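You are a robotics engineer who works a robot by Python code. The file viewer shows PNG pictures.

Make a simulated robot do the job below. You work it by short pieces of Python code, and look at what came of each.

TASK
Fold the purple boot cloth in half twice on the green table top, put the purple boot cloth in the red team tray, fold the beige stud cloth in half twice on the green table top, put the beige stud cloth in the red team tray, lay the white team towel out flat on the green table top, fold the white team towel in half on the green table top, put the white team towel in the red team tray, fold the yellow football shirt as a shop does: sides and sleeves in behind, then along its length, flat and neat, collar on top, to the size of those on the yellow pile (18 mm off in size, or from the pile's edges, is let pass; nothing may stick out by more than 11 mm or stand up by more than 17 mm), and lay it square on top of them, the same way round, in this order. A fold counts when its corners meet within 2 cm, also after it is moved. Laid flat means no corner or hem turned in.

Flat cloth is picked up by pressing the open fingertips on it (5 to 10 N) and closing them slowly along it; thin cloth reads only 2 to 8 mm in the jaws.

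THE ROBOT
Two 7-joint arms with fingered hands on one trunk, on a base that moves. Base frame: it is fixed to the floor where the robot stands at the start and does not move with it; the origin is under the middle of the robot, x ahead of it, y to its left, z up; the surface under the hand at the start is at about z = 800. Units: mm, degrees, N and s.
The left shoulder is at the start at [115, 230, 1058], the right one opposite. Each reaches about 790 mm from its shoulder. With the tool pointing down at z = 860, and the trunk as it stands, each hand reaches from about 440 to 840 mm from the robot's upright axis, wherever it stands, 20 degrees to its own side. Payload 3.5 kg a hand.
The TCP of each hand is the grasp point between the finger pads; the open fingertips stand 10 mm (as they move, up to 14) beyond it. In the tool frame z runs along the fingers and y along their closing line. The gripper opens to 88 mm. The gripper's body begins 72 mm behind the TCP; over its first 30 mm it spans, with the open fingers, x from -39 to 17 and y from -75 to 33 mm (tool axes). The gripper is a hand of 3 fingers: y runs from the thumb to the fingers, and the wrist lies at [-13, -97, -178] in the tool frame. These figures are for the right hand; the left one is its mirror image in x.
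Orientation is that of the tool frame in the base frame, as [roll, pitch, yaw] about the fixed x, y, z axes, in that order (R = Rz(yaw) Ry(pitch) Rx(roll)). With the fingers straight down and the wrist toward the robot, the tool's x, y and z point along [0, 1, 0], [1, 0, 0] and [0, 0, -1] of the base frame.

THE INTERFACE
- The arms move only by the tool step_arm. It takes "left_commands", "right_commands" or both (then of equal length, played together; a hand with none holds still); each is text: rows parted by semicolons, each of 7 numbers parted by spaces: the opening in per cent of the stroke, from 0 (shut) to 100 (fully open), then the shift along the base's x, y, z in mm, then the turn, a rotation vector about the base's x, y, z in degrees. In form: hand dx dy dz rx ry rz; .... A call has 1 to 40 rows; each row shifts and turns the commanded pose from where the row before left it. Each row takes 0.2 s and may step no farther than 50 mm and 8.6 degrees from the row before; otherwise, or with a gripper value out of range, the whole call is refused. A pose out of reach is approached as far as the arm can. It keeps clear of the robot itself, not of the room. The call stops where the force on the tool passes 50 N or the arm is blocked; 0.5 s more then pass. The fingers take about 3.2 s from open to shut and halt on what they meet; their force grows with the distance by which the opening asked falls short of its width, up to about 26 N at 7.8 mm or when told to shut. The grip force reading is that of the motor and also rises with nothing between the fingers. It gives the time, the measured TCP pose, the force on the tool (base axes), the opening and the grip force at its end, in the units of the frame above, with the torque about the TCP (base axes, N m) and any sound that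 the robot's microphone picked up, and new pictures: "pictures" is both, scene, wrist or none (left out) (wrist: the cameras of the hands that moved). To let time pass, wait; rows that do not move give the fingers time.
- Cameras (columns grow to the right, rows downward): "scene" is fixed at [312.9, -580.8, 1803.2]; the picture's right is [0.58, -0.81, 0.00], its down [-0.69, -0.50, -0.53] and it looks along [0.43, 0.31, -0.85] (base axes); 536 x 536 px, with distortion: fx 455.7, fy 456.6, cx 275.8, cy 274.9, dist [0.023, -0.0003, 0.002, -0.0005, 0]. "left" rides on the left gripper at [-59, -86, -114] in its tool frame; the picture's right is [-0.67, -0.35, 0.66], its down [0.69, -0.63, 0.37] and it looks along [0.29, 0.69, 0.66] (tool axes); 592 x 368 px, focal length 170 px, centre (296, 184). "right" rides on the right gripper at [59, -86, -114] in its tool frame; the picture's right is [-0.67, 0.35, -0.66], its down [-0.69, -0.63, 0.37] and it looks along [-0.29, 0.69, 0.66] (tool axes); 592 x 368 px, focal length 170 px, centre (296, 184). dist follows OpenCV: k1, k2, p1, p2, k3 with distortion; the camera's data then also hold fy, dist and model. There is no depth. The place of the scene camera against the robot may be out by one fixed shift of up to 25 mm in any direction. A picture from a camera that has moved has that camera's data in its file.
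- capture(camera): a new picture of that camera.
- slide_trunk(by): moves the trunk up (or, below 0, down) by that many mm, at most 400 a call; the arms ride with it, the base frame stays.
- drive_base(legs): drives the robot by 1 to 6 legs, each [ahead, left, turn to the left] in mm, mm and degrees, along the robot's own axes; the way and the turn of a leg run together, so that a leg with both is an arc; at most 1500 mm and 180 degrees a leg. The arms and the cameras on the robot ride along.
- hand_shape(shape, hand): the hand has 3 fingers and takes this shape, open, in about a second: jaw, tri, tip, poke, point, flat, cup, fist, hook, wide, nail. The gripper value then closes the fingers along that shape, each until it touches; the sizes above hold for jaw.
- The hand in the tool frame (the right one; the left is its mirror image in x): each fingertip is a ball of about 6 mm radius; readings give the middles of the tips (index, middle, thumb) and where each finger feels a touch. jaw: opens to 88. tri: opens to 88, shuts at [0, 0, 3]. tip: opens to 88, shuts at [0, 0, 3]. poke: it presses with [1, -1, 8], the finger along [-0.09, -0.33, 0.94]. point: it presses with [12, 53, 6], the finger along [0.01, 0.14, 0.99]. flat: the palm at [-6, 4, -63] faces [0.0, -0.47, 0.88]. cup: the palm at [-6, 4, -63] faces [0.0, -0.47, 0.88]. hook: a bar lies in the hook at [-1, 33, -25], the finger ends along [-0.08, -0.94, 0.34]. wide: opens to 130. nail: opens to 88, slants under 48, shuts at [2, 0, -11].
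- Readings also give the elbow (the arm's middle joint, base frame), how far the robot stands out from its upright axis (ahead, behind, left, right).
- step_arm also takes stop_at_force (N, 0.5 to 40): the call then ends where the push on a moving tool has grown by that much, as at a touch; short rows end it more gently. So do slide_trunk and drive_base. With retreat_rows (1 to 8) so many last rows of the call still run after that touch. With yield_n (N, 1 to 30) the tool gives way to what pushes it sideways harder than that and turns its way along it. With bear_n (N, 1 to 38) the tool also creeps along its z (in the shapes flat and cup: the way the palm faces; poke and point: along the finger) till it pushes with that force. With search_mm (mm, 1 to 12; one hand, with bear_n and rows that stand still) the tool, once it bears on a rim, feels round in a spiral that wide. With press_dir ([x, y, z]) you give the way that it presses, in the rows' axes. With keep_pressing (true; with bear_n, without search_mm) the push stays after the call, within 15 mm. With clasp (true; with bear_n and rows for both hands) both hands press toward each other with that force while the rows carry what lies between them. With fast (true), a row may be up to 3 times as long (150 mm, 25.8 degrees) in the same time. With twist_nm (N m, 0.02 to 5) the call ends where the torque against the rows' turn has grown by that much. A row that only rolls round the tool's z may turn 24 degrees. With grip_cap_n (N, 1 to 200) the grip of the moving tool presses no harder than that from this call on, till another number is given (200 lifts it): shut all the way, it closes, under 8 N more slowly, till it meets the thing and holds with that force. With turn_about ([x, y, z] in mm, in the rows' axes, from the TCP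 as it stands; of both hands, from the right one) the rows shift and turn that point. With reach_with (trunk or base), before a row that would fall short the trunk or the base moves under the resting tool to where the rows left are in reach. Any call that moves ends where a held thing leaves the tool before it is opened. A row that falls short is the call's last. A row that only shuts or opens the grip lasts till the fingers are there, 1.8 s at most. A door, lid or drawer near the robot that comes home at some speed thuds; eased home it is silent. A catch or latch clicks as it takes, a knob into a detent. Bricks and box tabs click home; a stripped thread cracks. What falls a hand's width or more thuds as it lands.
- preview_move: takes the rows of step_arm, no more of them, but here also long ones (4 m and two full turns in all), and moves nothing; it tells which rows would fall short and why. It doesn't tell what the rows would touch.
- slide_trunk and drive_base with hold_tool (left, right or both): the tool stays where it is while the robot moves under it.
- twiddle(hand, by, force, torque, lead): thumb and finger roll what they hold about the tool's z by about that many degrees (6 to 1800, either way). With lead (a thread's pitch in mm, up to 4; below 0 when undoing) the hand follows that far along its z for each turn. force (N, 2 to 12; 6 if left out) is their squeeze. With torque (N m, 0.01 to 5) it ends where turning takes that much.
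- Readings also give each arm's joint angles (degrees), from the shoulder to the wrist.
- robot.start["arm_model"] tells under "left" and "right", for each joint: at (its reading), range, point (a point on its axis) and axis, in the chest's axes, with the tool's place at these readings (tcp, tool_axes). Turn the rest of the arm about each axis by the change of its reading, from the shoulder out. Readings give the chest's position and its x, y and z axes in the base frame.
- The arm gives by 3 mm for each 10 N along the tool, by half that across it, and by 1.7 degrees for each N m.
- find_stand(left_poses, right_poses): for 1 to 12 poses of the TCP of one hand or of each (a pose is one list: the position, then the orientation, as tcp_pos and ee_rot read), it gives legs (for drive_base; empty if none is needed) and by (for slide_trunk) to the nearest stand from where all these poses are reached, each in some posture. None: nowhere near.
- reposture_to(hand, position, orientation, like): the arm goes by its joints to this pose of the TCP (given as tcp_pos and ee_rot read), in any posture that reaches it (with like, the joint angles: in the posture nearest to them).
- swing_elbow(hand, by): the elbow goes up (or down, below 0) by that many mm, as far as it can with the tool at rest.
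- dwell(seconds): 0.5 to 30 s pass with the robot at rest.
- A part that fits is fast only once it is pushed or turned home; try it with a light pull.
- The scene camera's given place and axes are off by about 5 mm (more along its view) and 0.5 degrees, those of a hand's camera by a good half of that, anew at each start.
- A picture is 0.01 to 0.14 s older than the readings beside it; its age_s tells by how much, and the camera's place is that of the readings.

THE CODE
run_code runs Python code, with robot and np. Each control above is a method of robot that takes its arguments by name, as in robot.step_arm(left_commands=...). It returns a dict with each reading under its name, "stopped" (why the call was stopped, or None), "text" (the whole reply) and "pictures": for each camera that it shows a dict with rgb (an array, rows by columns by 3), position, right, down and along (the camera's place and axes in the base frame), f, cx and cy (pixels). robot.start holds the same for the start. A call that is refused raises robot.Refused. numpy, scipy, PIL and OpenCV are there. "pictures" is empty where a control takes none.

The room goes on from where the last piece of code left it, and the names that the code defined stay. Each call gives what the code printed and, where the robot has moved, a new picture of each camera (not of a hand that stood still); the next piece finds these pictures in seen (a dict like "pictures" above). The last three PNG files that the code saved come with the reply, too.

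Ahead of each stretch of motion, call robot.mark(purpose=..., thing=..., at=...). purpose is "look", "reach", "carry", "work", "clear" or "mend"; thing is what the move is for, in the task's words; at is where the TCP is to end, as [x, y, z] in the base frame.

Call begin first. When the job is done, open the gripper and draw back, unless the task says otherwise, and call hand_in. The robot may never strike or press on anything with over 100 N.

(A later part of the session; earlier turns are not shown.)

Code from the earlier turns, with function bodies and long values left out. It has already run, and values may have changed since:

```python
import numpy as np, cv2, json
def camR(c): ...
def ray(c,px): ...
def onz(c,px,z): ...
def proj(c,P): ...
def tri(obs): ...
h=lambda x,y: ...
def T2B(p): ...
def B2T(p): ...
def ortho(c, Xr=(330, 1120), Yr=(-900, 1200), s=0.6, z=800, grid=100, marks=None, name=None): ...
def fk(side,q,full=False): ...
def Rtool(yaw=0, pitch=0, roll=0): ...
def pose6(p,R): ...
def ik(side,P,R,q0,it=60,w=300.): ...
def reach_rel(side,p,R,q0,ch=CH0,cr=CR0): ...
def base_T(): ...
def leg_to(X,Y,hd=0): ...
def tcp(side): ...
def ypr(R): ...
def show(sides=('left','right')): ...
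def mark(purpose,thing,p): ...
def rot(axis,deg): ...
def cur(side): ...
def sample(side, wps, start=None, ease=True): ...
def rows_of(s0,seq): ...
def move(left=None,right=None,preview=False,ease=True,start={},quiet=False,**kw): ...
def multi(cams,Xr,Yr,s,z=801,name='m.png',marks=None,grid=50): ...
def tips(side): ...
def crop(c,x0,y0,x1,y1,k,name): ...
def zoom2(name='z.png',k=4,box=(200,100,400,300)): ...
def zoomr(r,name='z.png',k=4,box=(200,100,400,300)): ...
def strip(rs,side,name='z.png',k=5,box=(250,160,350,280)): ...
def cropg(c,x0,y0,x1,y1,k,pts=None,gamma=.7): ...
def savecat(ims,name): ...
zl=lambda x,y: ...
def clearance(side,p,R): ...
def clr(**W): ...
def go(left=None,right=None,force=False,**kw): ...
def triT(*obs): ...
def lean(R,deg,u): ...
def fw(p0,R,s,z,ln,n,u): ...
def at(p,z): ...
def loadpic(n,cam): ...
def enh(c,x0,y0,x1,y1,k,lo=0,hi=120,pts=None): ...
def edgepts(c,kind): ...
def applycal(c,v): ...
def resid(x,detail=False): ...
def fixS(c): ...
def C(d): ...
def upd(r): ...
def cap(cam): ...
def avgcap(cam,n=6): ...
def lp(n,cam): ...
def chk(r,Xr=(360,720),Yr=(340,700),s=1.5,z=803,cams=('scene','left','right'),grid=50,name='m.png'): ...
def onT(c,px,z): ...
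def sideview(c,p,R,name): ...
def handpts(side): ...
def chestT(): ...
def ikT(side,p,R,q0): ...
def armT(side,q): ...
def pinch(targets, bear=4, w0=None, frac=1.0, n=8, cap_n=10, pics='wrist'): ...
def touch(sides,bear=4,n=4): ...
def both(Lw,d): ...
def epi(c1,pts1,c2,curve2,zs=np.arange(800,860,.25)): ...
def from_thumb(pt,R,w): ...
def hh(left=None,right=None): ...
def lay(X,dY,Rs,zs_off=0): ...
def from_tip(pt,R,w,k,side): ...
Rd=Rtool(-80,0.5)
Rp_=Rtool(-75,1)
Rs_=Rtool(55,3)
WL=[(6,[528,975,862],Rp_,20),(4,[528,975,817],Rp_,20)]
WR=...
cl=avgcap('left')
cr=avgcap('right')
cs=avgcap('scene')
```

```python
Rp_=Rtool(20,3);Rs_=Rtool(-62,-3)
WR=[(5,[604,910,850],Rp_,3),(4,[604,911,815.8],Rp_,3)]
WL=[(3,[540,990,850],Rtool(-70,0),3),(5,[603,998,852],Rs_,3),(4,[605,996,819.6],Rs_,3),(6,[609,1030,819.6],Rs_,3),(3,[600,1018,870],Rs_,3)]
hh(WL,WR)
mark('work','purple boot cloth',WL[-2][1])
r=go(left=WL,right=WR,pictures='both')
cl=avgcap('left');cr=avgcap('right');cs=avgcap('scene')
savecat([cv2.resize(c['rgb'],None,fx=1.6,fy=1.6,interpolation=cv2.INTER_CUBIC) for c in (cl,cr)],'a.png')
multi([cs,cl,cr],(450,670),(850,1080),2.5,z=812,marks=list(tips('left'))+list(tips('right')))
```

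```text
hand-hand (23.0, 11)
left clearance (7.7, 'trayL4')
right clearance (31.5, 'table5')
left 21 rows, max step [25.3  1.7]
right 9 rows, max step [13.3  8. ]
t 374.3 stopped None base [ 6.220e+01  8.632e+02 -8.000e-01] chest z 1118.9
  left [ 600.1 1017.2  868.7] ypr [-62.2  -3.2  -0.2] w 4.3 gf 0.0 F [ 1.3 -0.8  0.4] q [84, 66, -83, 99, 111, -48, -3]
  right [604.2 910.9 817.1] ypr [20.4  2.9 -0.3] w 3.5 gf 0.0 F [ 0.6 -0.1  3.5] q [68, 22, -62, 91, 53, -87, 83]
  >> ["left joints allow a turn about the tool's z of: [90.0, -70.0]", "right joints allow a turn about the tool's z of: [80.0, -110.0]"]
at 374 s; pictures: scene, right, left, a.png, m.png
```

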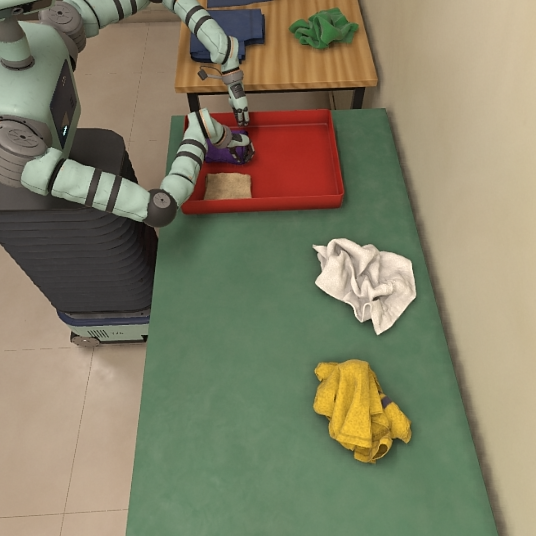

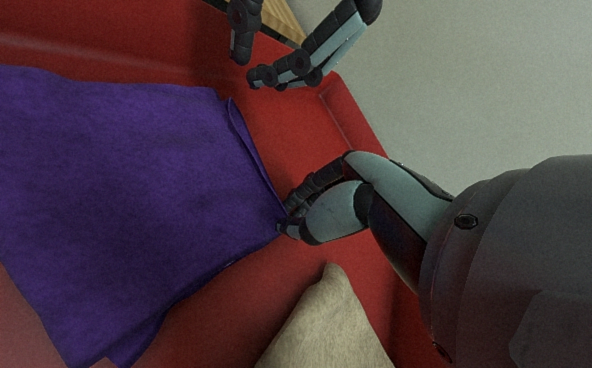

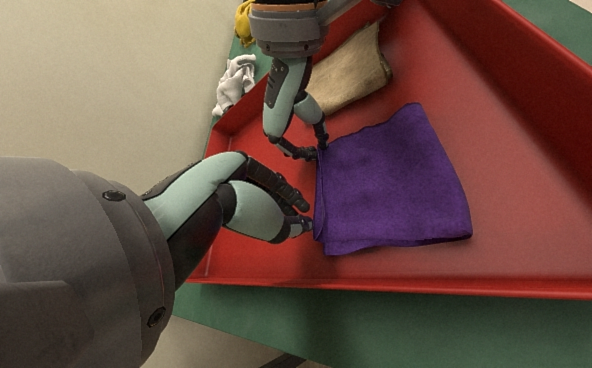

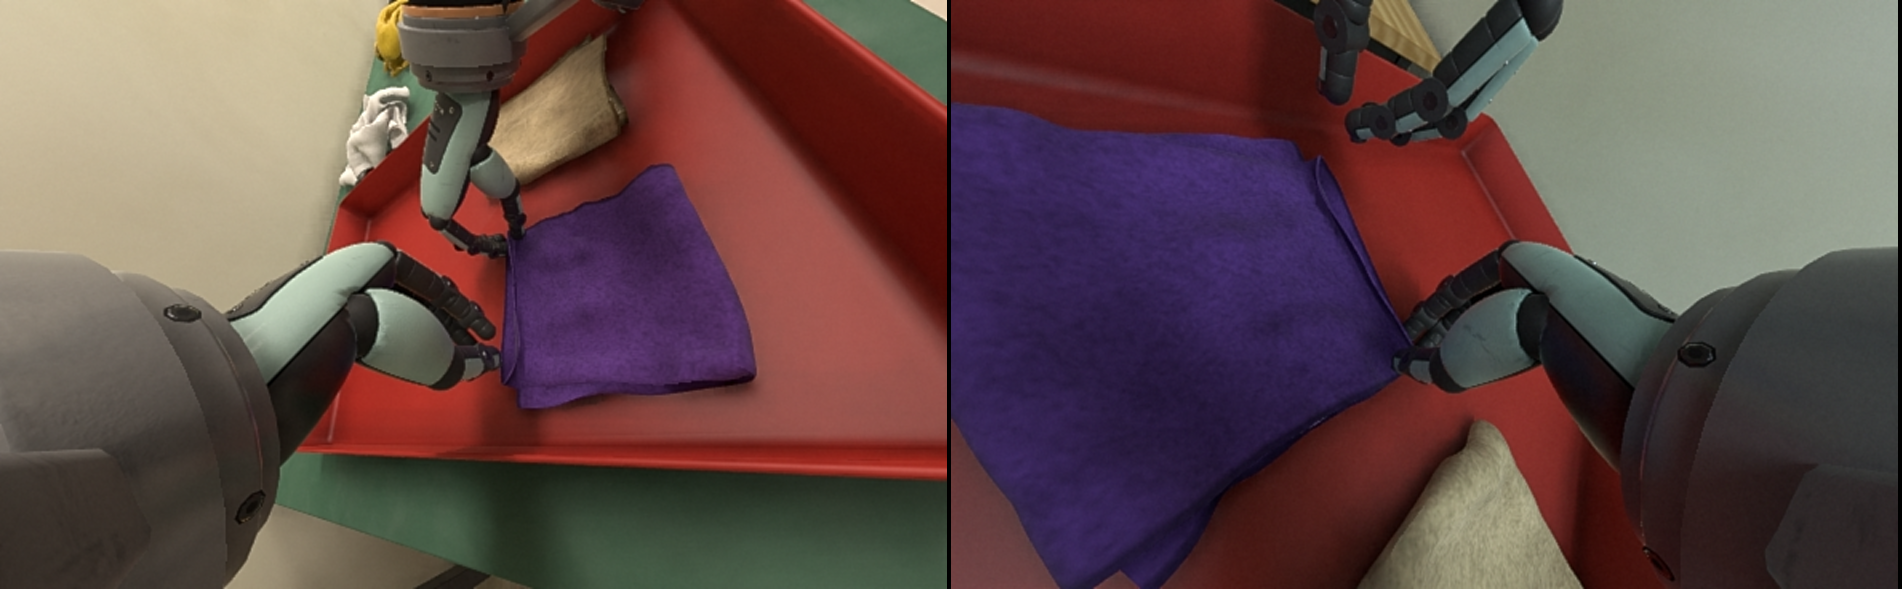

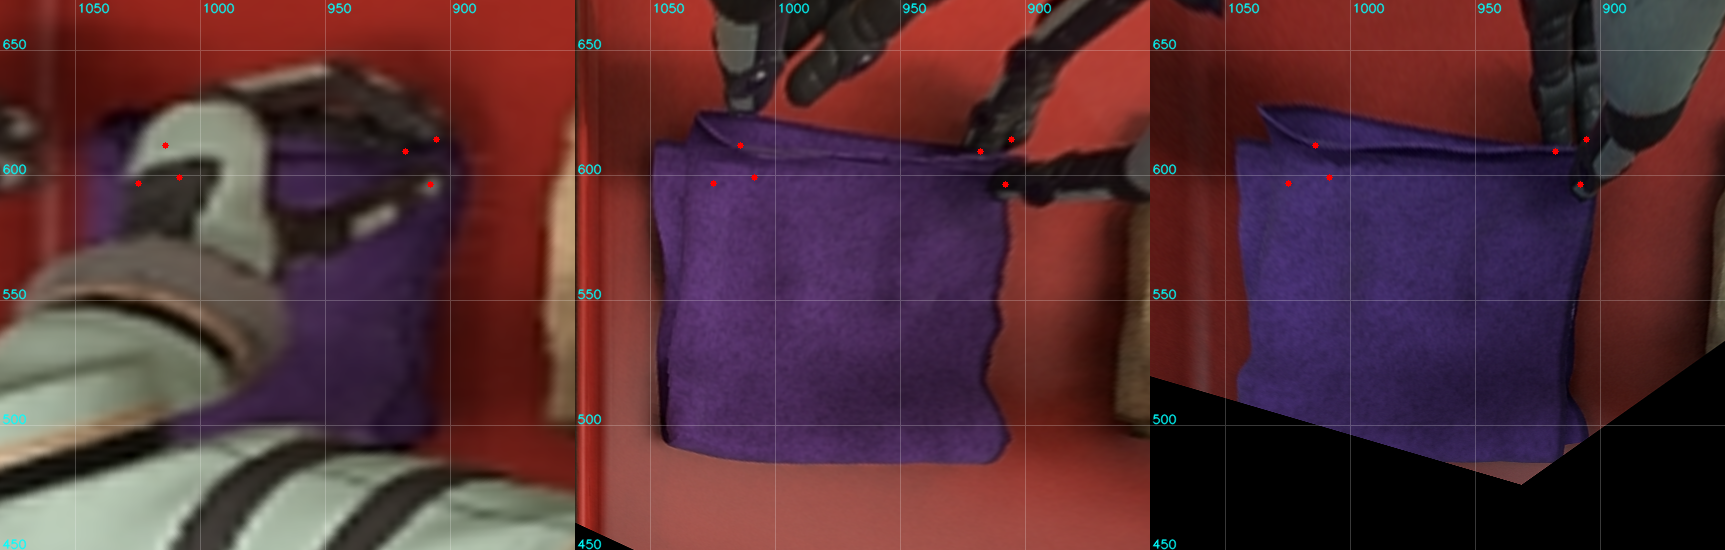

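```python
WR=[(3,[604,908,850],Rtool(22,3),20),(5,[620,860,915],Rtool(22,8),32)]
WL=[(8,[610,1020,930],Rtool(-40,5),32)]
hh(WL,WR)
mark('clear','purple boot cloth',WR[-1][1])
r=go(left=WL,right=WR,pictures='both')
cl=avgcap('left');cr=avgcap('right');cs=avgcap('scene')
multi([cs,cl,cr],(450,670),(850,1080),2.5,z=812,marks=list(tips('left'))+list(tips('right')))
savecat([cropg(cs,300,225,430,345,9,gamma=1.6)],'a.png')
```

```text
hand-hand (47.6, 0)
left clearance (51.6, 'trayL4')
right clearance (38.7, 'table5')
left 8 rows, max step [11.4  3. ]
right 8 rows, max step [22.  1.]
t 376.3 stopped None base [ 6.220e+01  8.632e+02 -8.000e-01] chest z 1119.5
  left [ 610.7 1019.5  930.5] ypr [-39.9   5.2  -0.1] w 32.4 gf 0.1 F [-1.5 -0.6  1.7] q [91, 74, -85, 111, 86, -42, 39]
  right [619.6 860.1 914.5] ypr [21.9  8.   0.4] w 30.4 gf 0.0 F [-0.4  1.1  0.4] q [71, 33, -53, 103, 62, -91, 80]
  >> ["left joints allow a turn about the tool's z of: [0.0, -140.0]", "right joints allow a turn about the tool's z of: [60.0, -140.0]"]
at 376 s; pictures: scene, right, left, m.png, a.png
```

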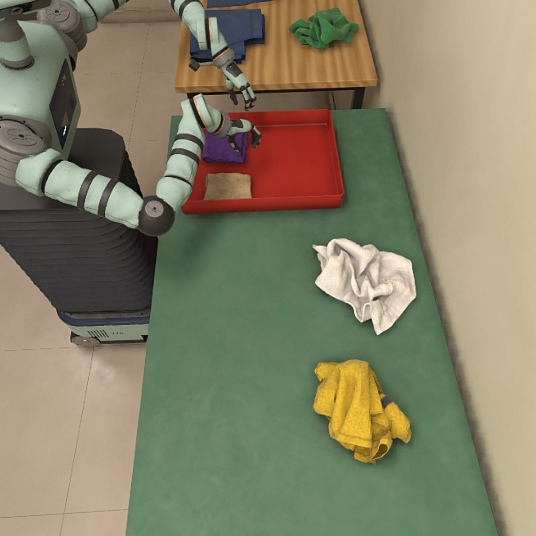

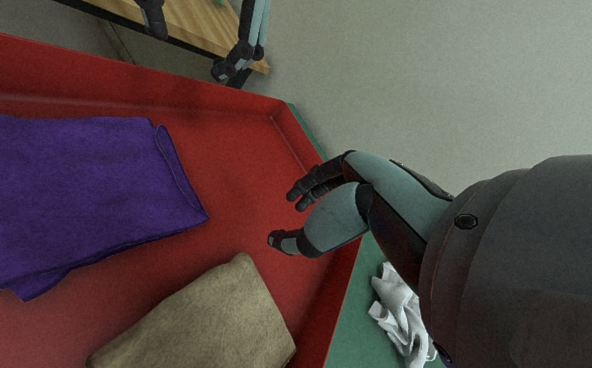

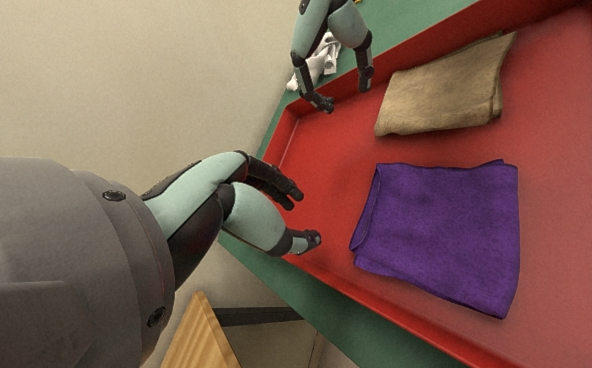

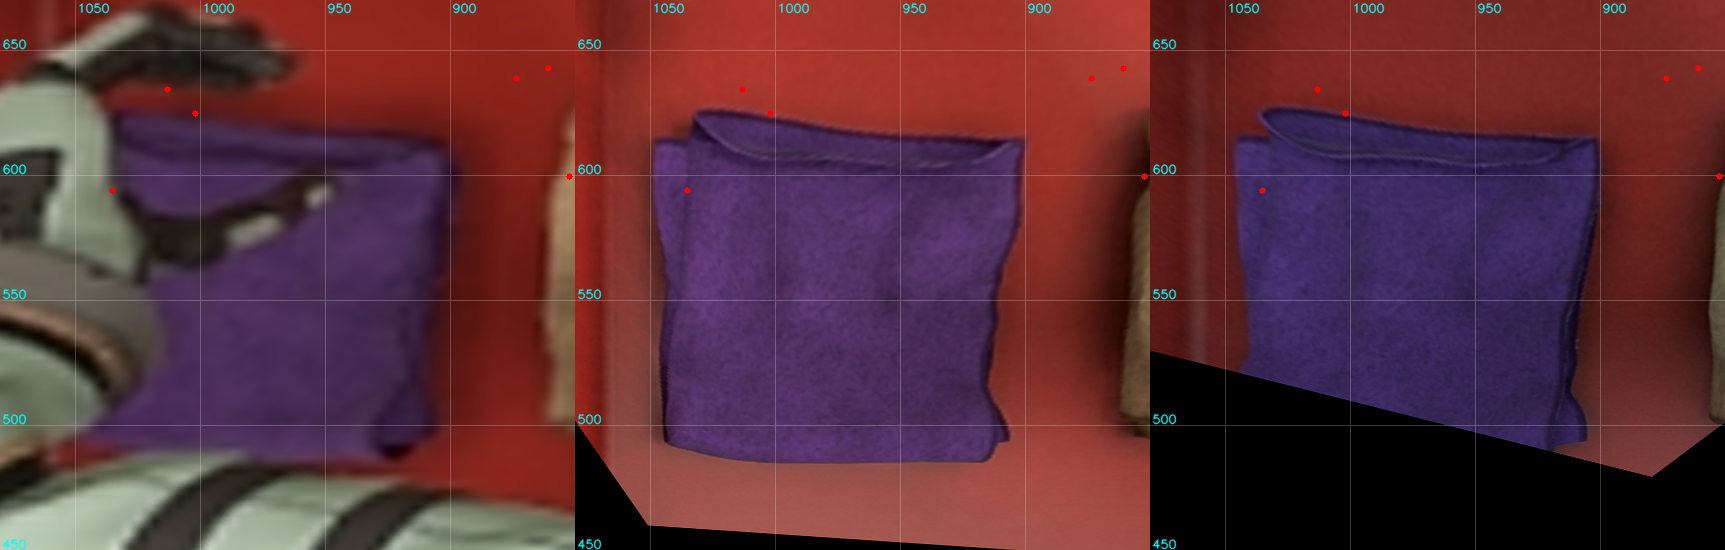

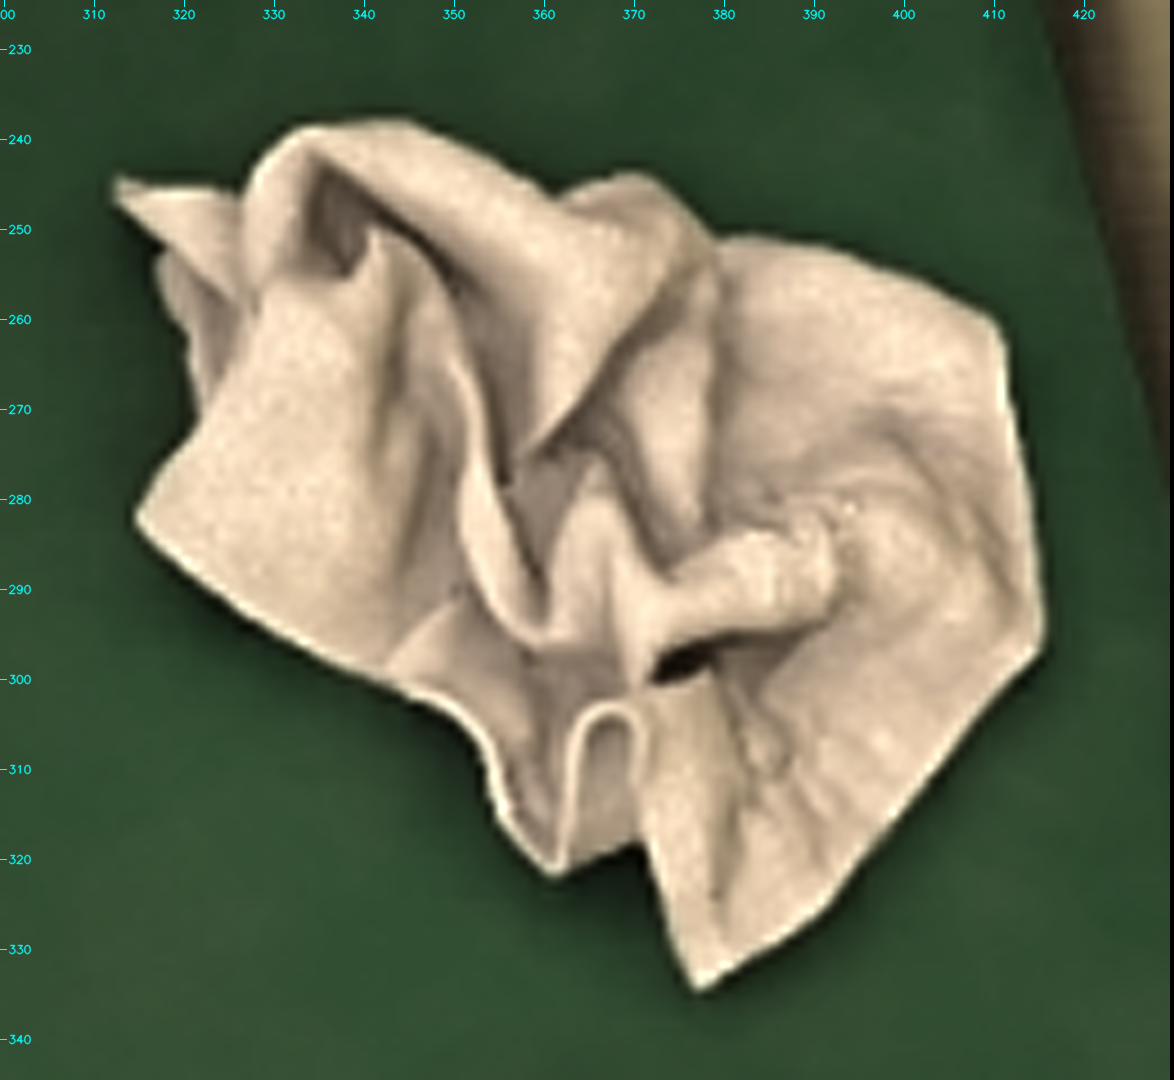

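```python
mark('reach','white team towel',[790,478,830])
lg=leg_to(85,470,0);print(lg)
r=upd(robot.drive_base(legs=[lg]));show()
cl=avgcap('left');cr=avgcap('right');cs=avgcap('scene')
multi([cs,cl,cr],(720,1080),(290,660),1.7,z=806)
```

```text
[25.5, -393.1, 0.8]
t 379.2 stopped None base [8.830e+01 4.645e+02 4.000e-01] chest z 1119.5
  left [631.4 633.2 930.2] ypr [-38.9   5.1  -0.1] w 32.4 gf 0.0 F [ 1.3  0.9 -0.3] q [91, 74, -85, 111, 86, -42, 39]
  right [644.2 473.9 913.7] ypr [22.9  8.   0.4] w 30.4 gf 0.0 F [ 0.2 -0.  -0.4] q [71, 33, -53, 103, 62, -91, 80]
at 379 s; pictures: scene, right, left, m.png
```

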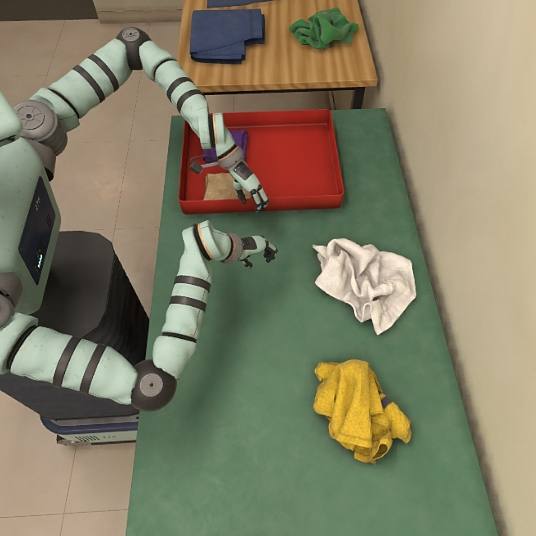

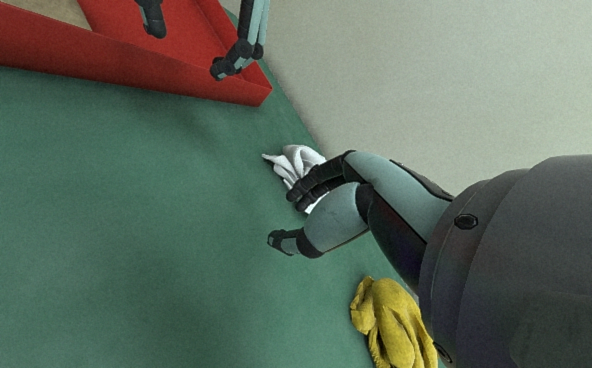

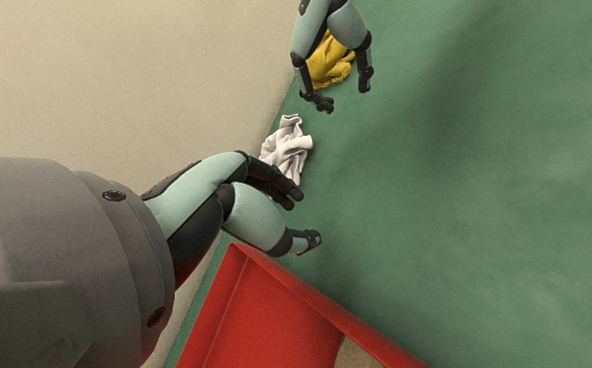

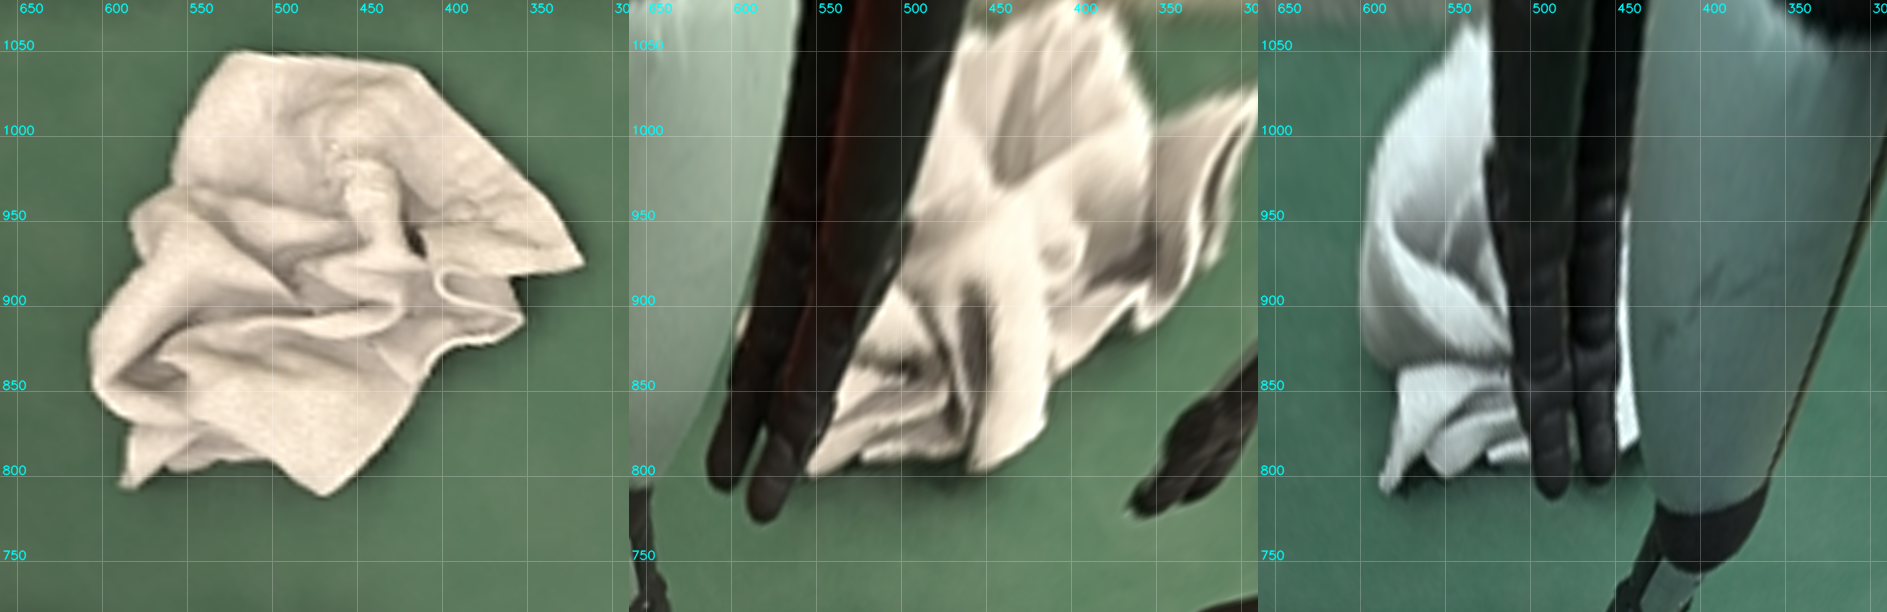

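```python
WL=[(9,[745,505,880],Rtool(-8,12),32)]
WR=[(9,[720,300,915],Rtool(35,12),32)]
hh(WL,WR)
mark('reach','white team towel',WL[-1][1])
r=go(left=WL,right=WR,pictures='both')
cl=avgcap('left');cr=avgcap('right');cs=avgcap('scene')
savecat([cv2.resize(c['rgb'],None,fx=1.6,fy=1.6,interpolation=cv2.INTER_CUBIC) for c in (cl,cr)],'a.png')
```

```text
hand-hand (111.2, 0)
left clearance (100.5, 'table4')
right clearance (132.4, 'table5')
left 9 rows, max step [29.6  3.5]
right 9 rows, max step [31.5  1.4]
t 382.2 stopped None base [8.830e+01 4.646e+02 4.000e-01] chest z 1119.0
  left [744.7 506.3 880.6] ypr [-7.8 12.2 -0.1] w 32.4 gf 0.0 F [-0.5 -0.8  1.1] q [90, 37, -83, 82, 56, -66, 95]
  right [719.9 301.6 914.7] ypr [35.1 11.9  0. ] w 30.4 gf 0.1 F [0.5 0.1 0.9] q [62, 55, -43, 92, 80, -59, 27]
  >> ["left joints allow a turn about the tool's z of: [30.0, -90.0]", "right joints allow a turn about the tool's z of: [110.0, -90.0]"]
at 382 s; pictures: scene, right, left, a.png
```

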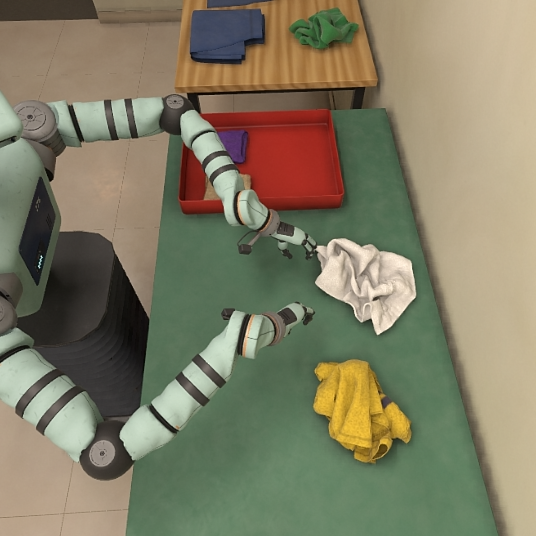

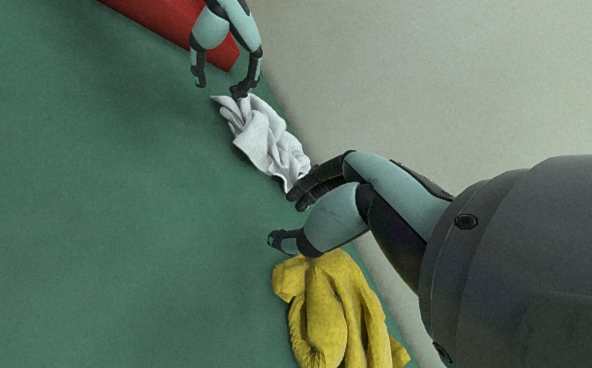

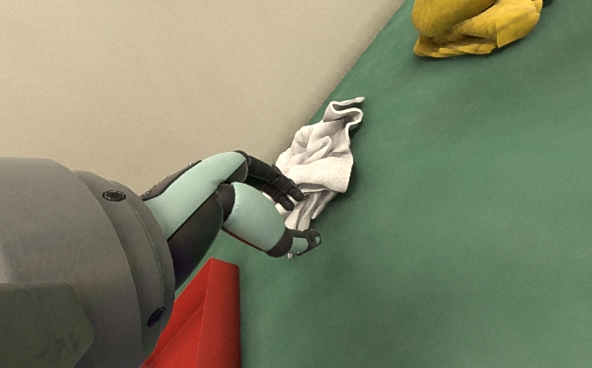

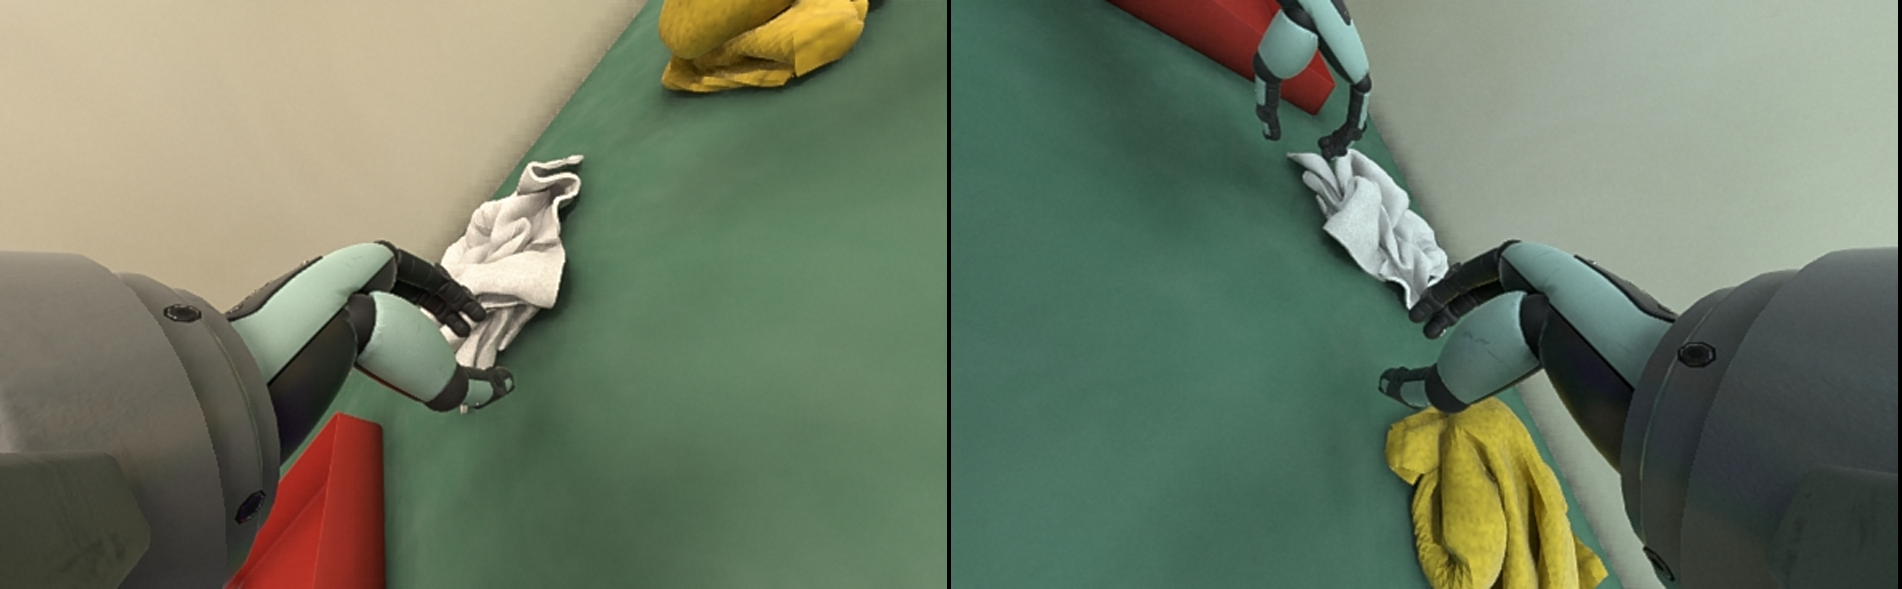

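```python
savecat([cropg(cl,265,85,385,265,5,gamma=1.8),cropg(cr,200,85,320,205,8,gamma=1.2)],'a.png')
```

```text
at 382 s; pictures: a.png
```

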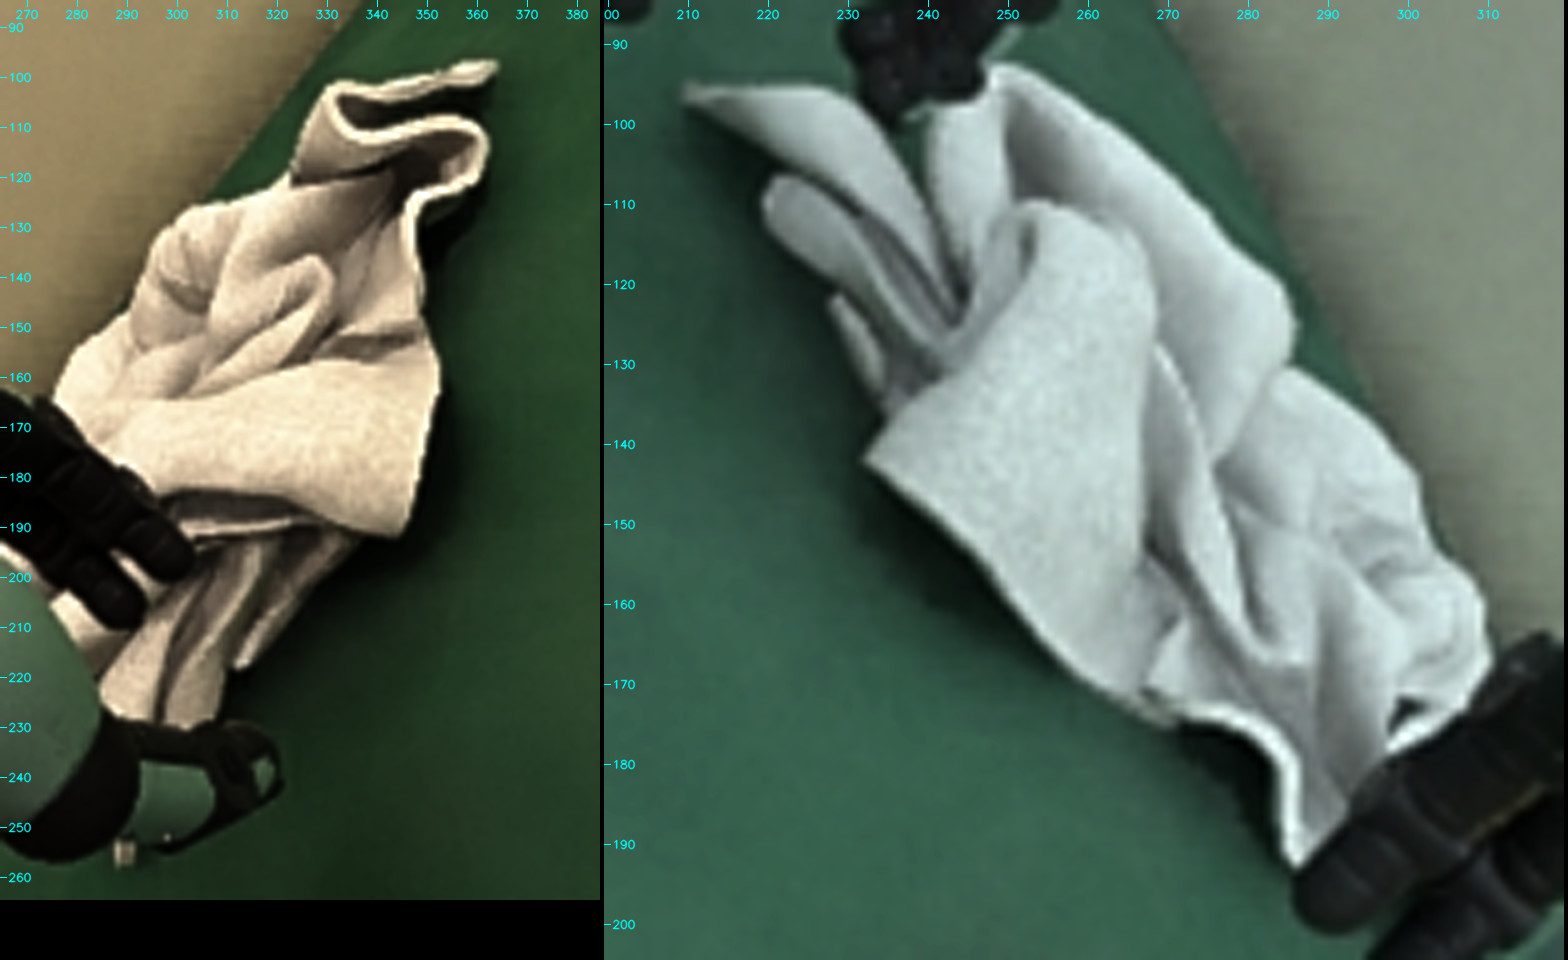

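```python
print('A',triT((cl,(345.5,191.5)),(cr,(232,142)),(cs,(314.5,282))))
print('tip2',triT((cl,(312,218.5)),(cr,(228,121))))
print('tip3',triT((cl,(290,257)),(cr,(209.5,96)),(cs,(312,244.5))))
print('B',triT((cl,(364,97.5)),(cs,(377,334.5))))
print('hem pts',triT((cl,(352,162)),(cr,(258,168))),triT((cl,(349,123)),(cr,(283,178))),triT((cl,(361,112)),(cs,(361,321.5))),triT((cl,(331,103)),(cs,(367,303))))
cl2=avgcap('left',12)
savecat([cropg(cl2,280,150,360,235,12,gamma=1.0)],'a.png')
```

```text
A ([787.4, 465.5, 817.3], [[0.1, -0.8], [-0.7, 0.6], [0.1, -0.6]])
tip2 ([808.6, 526.6, 808.9], [[-0.3, -0.3], [-0.3, 0.1]])
tip3 ([793.4, 588.5, 804.7], [[-0.6, -0.2], [-0.6, -0.3], [0.2, 0.3]])
B ([925.4, 317.3, 804.9], [[0.2, -0.0], [0.1, -0.1]])
hem pts ([842.0, 426.8, 798.0], [[-1.3, -1.0], [-1.2, 0.5]]) ([864.2, 385.8, 830.3], [[0.3, 0.2], [0.3, -0.2]]) ([890.8, 351.0, 810.7], [[0.3, -0.1], [0.1, -0.2]]) ([901.0, 375.6, 858.7], [[0.0, -0.0], [0.0, -0.0]])
at 382 s; pictures: a.png
```

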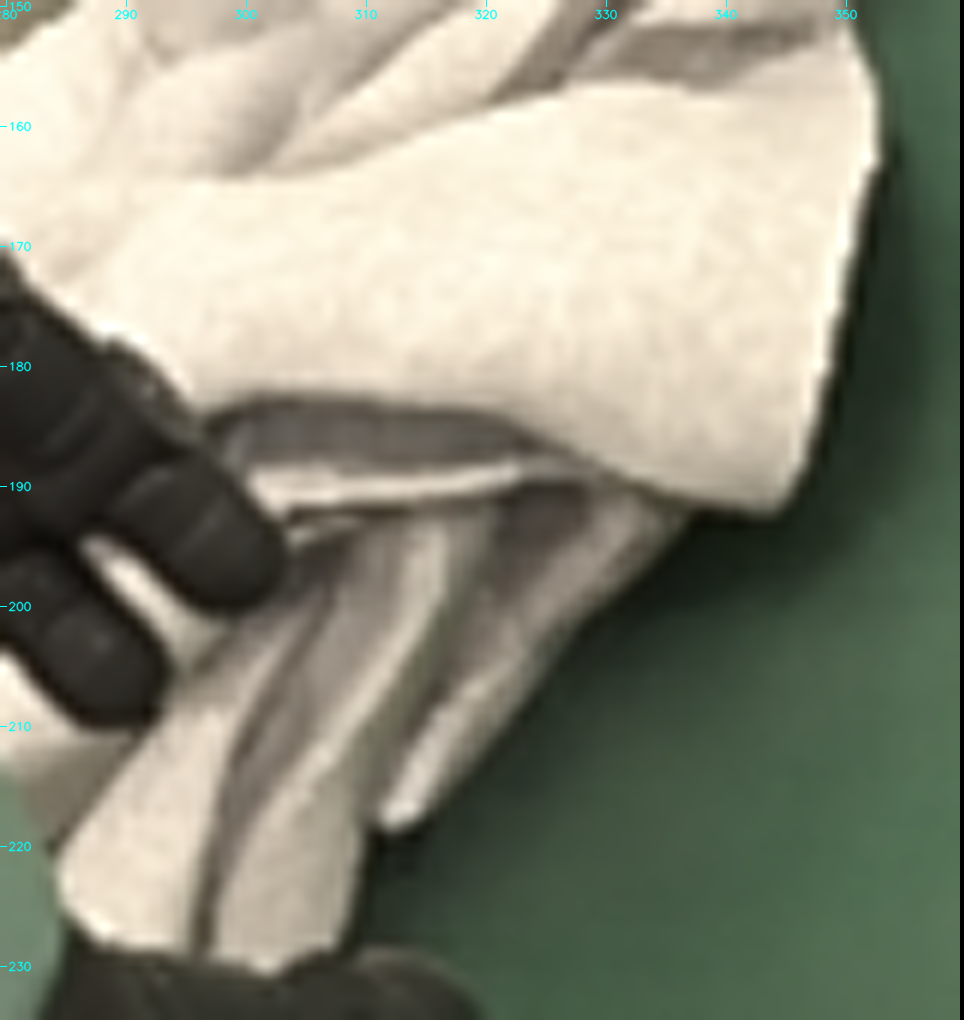

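```python
Ra=Rtool(0,27)
WL=[(5,from_thumb([768,466,832],Ra,32),Ra,32),(3,from_thumb([775,465,809.6],Ra,32),Ra,32),(4,from_thumb([801,467,809.6],Ra,32),Ra,32)]
mark('reach','white team towel',WL[-1][1])
r=go(left=WL,pictures='wrist')
print(tips('left').round(1))
cl=avgcap('left');cr=avgcap('right')
savecat([cropg(cl,250,130,400,280,5,gamma=1.3),cropg(cr,190,70,320,205,6,gamma=1.2)],'a.png')
```

```text
left clearance (31.4, 'table4')
left 12 rows, max step [18.7  3.3]
t 385.2 stopped None base [8.830e+01 4.646e+02 4.000e-01] chest z 1119.7
  left [820.  466.1 821.6] ypr [-0.4 27.   0.4] w 32.0 gf 0.1 F [-1.   1.1  1.7] q [85, 14, -86, 47, 28, -54, 108]
  >> ["left joints allow a turn about the tool's z of: [70.0, -30.0]"]
[[840.9 461.2 829. ]
 [841.3 474.7 828.1]
 [800.3 467.3 808.8]]
at 385 s; pictures: scene, left, a.png
```

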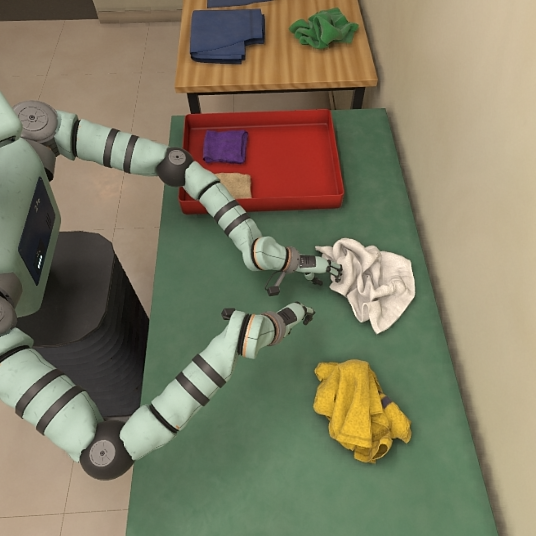

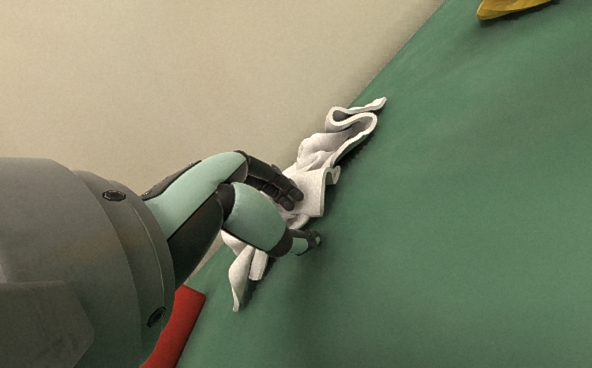

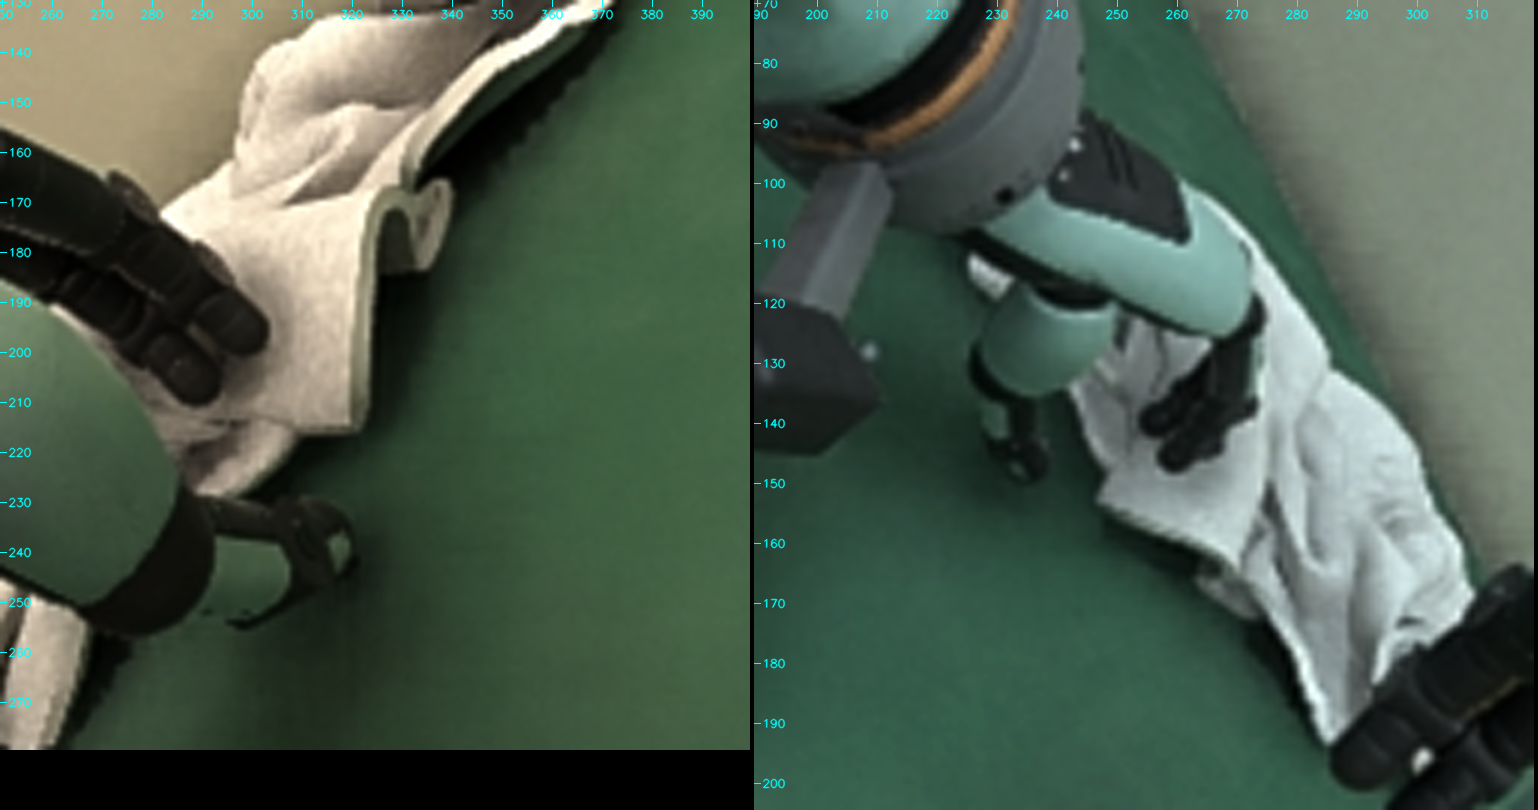

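```python
print('A',triT((cl,(322.5,216)),(cr,(246.5,153))))
print('bump',triT((cl,(326,168)),(cr,(270,163))))
print('edge',triT((cl,(303,214)),(cr,(248,147))))
```

```text
A ([826.3, 457.1, 802.3], [[-1.5, -0.2], [-0.3, 0.6]])
bump ([857.5, 424.7, 821.1], [[-0.3, -0.0], [-0.1, 0.2]])
edge ([824.4, 464.6, 816.1], [[1.9, -0.2], [0.1, -0.9]])
at 385 s; pictures: none, as the robot has not moved
```

```python
Ra2=Rtool(0,25)
mark('work','white team towel',[800,480,900])
r=move(left=[(9,from_thumb([829,461,809.3],Ra2,6),Ra2,(32,0)),(3,None,None,0)],ease=False,grip_cap_n=12)
r=go(left=[(3,[826,466,850],Rtool(-3,22),0),(3,[790,485,905],Rtool(-10,15),0)],pictures='both')
cl=avgcap('left');cr=avgcap('right')
savecat([cropg(cl,240,110,420,290,5,gamma=1.3),cropg(cr,180,30,330,210,5,gamma=1.2)],'a.png')
```

```text
left 12 rows, max step [2.  0.2]
t 388.0 stopped None base [8.830e+01 4.646e+02 4.000e-01] chest z 1119.8
  left [836.2 462.  817.5] ypr [-0.1 25.1 -0. ] w 0.0 gf 11.9 F [0.9 2.4 9.9] q [86, 7, -86, 31, 32, -44, 99]
  >> ["left joints allow a turn about the tool's z of: [30.0, -10.0]"]
left clearance (34.5, 'table4')
left 6 rows, max step [29.8  3.3]
t 390.0 stopped None base [8.830e+01 4.646e+02 4.000e-01] chest z 1119.6
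  left [789.2 484.8 903.5] ypr [-9.9 14.7 -0.1] w 0.0 gf 2.8 F [1.2 2.  1. ] q [92, 31, -82, 68, 58, -58, 84]
  >> ["left joints allow a turn about the tool's z of: [20.0, -60.0]"]
at 390 s; pictures: scene, left, a.png
```

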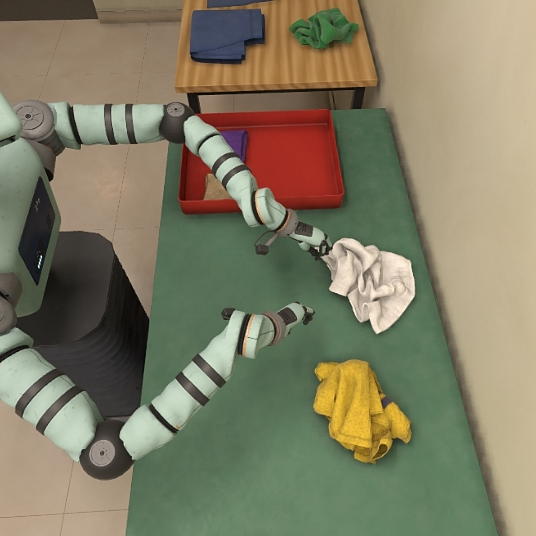

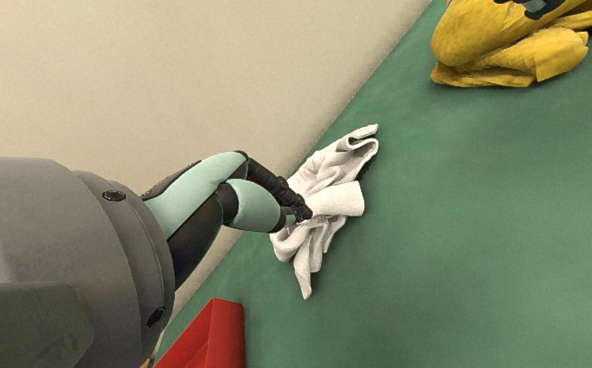

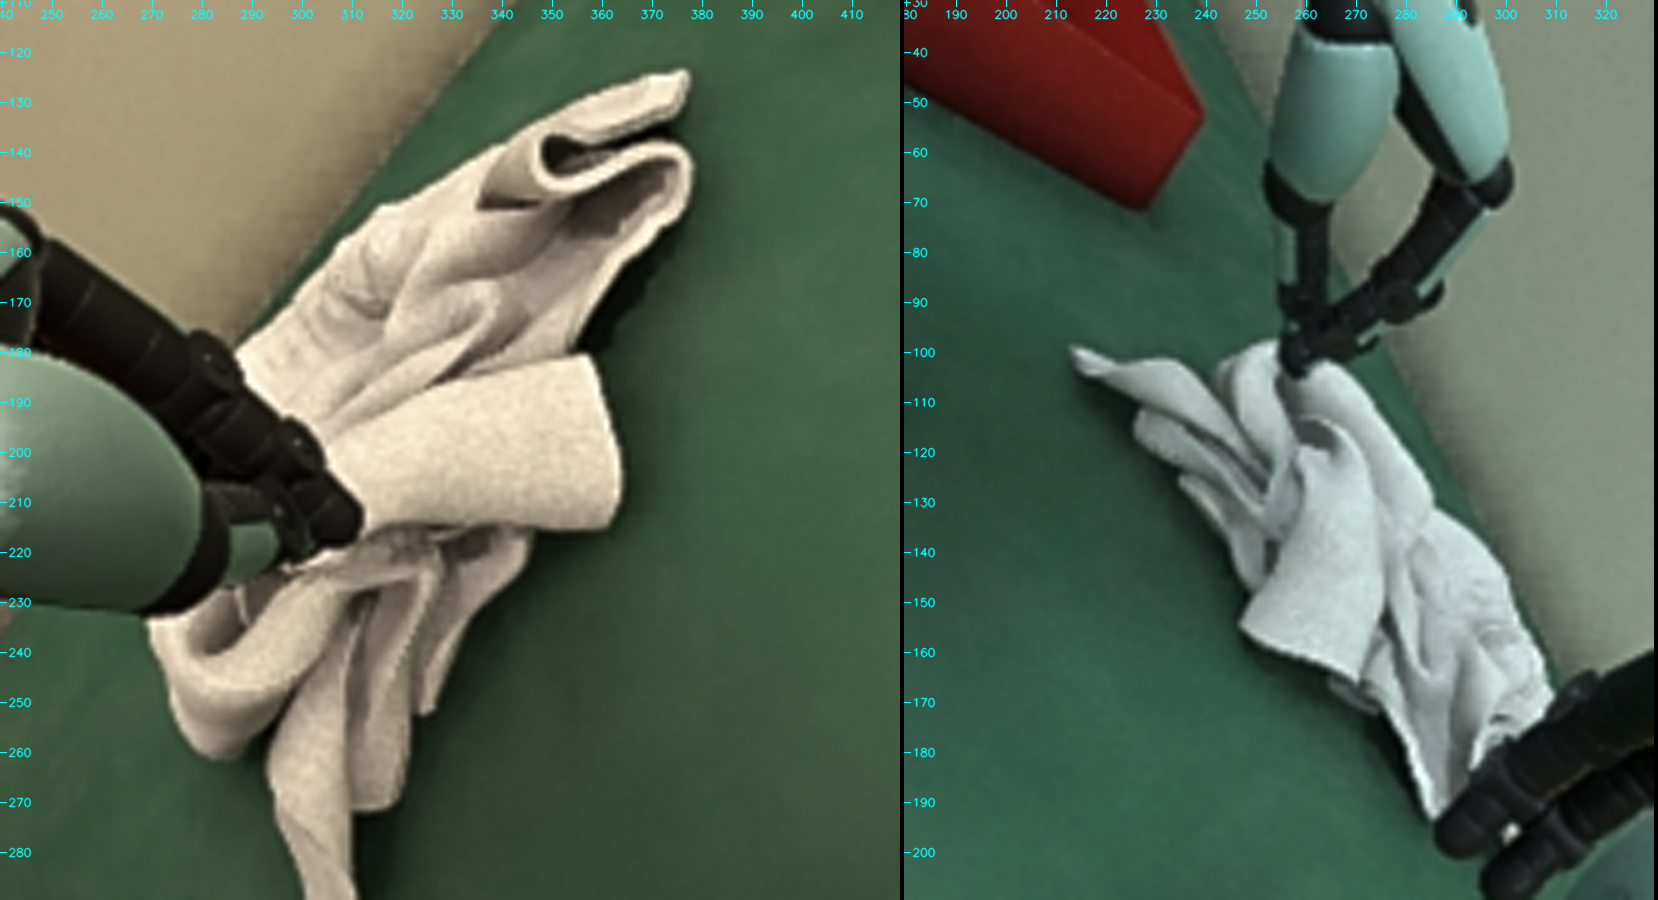

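```python
print('A',triT((cl,(361.5,214)),(cr,(246.5,154.5))))
print('ridge end',triT((cl,(356.5,181)),(cr,(270.5,165.5))))
print('tip3',triT((cl,(306,299)),(cr,(213,99))))
for X,p in ((850,8),(860,15),(870,20)):
    o=robot.find_stand(left_poses=[pose6(np.array([X,465,813.]),Rtool(0,p))]) ; print(X,p,o['text'] if isinstance(o,dict) else o)
cs=avgcap('scene')
savecat([cropg(cs,300,225,430,345,8,gamma=1.6)],'a.png')
```

```text
A ([821.8, 451.8, 806.1], [[-0.0, -0.0], [-0.0, 0.0]])
ridge end ([858.0, 420.8, 818.1], [[-0.5, -0.6], [-0.6, 0.1]])
tip3 ([794.4, 575.3, 809.4], [[-0.1, -0.5], [-0.3, -0.1]])
850 8 legs: [[75.0, -75.0, 0.0]]
by: -100.0
860 15 legs: [[75.0, -75.0, 0.0]]
by: -100.0
870 20 legs: [[75.0, -75.0, 0.0]]
by: -100.0
at 390 s; pictures: scene, a.png
```

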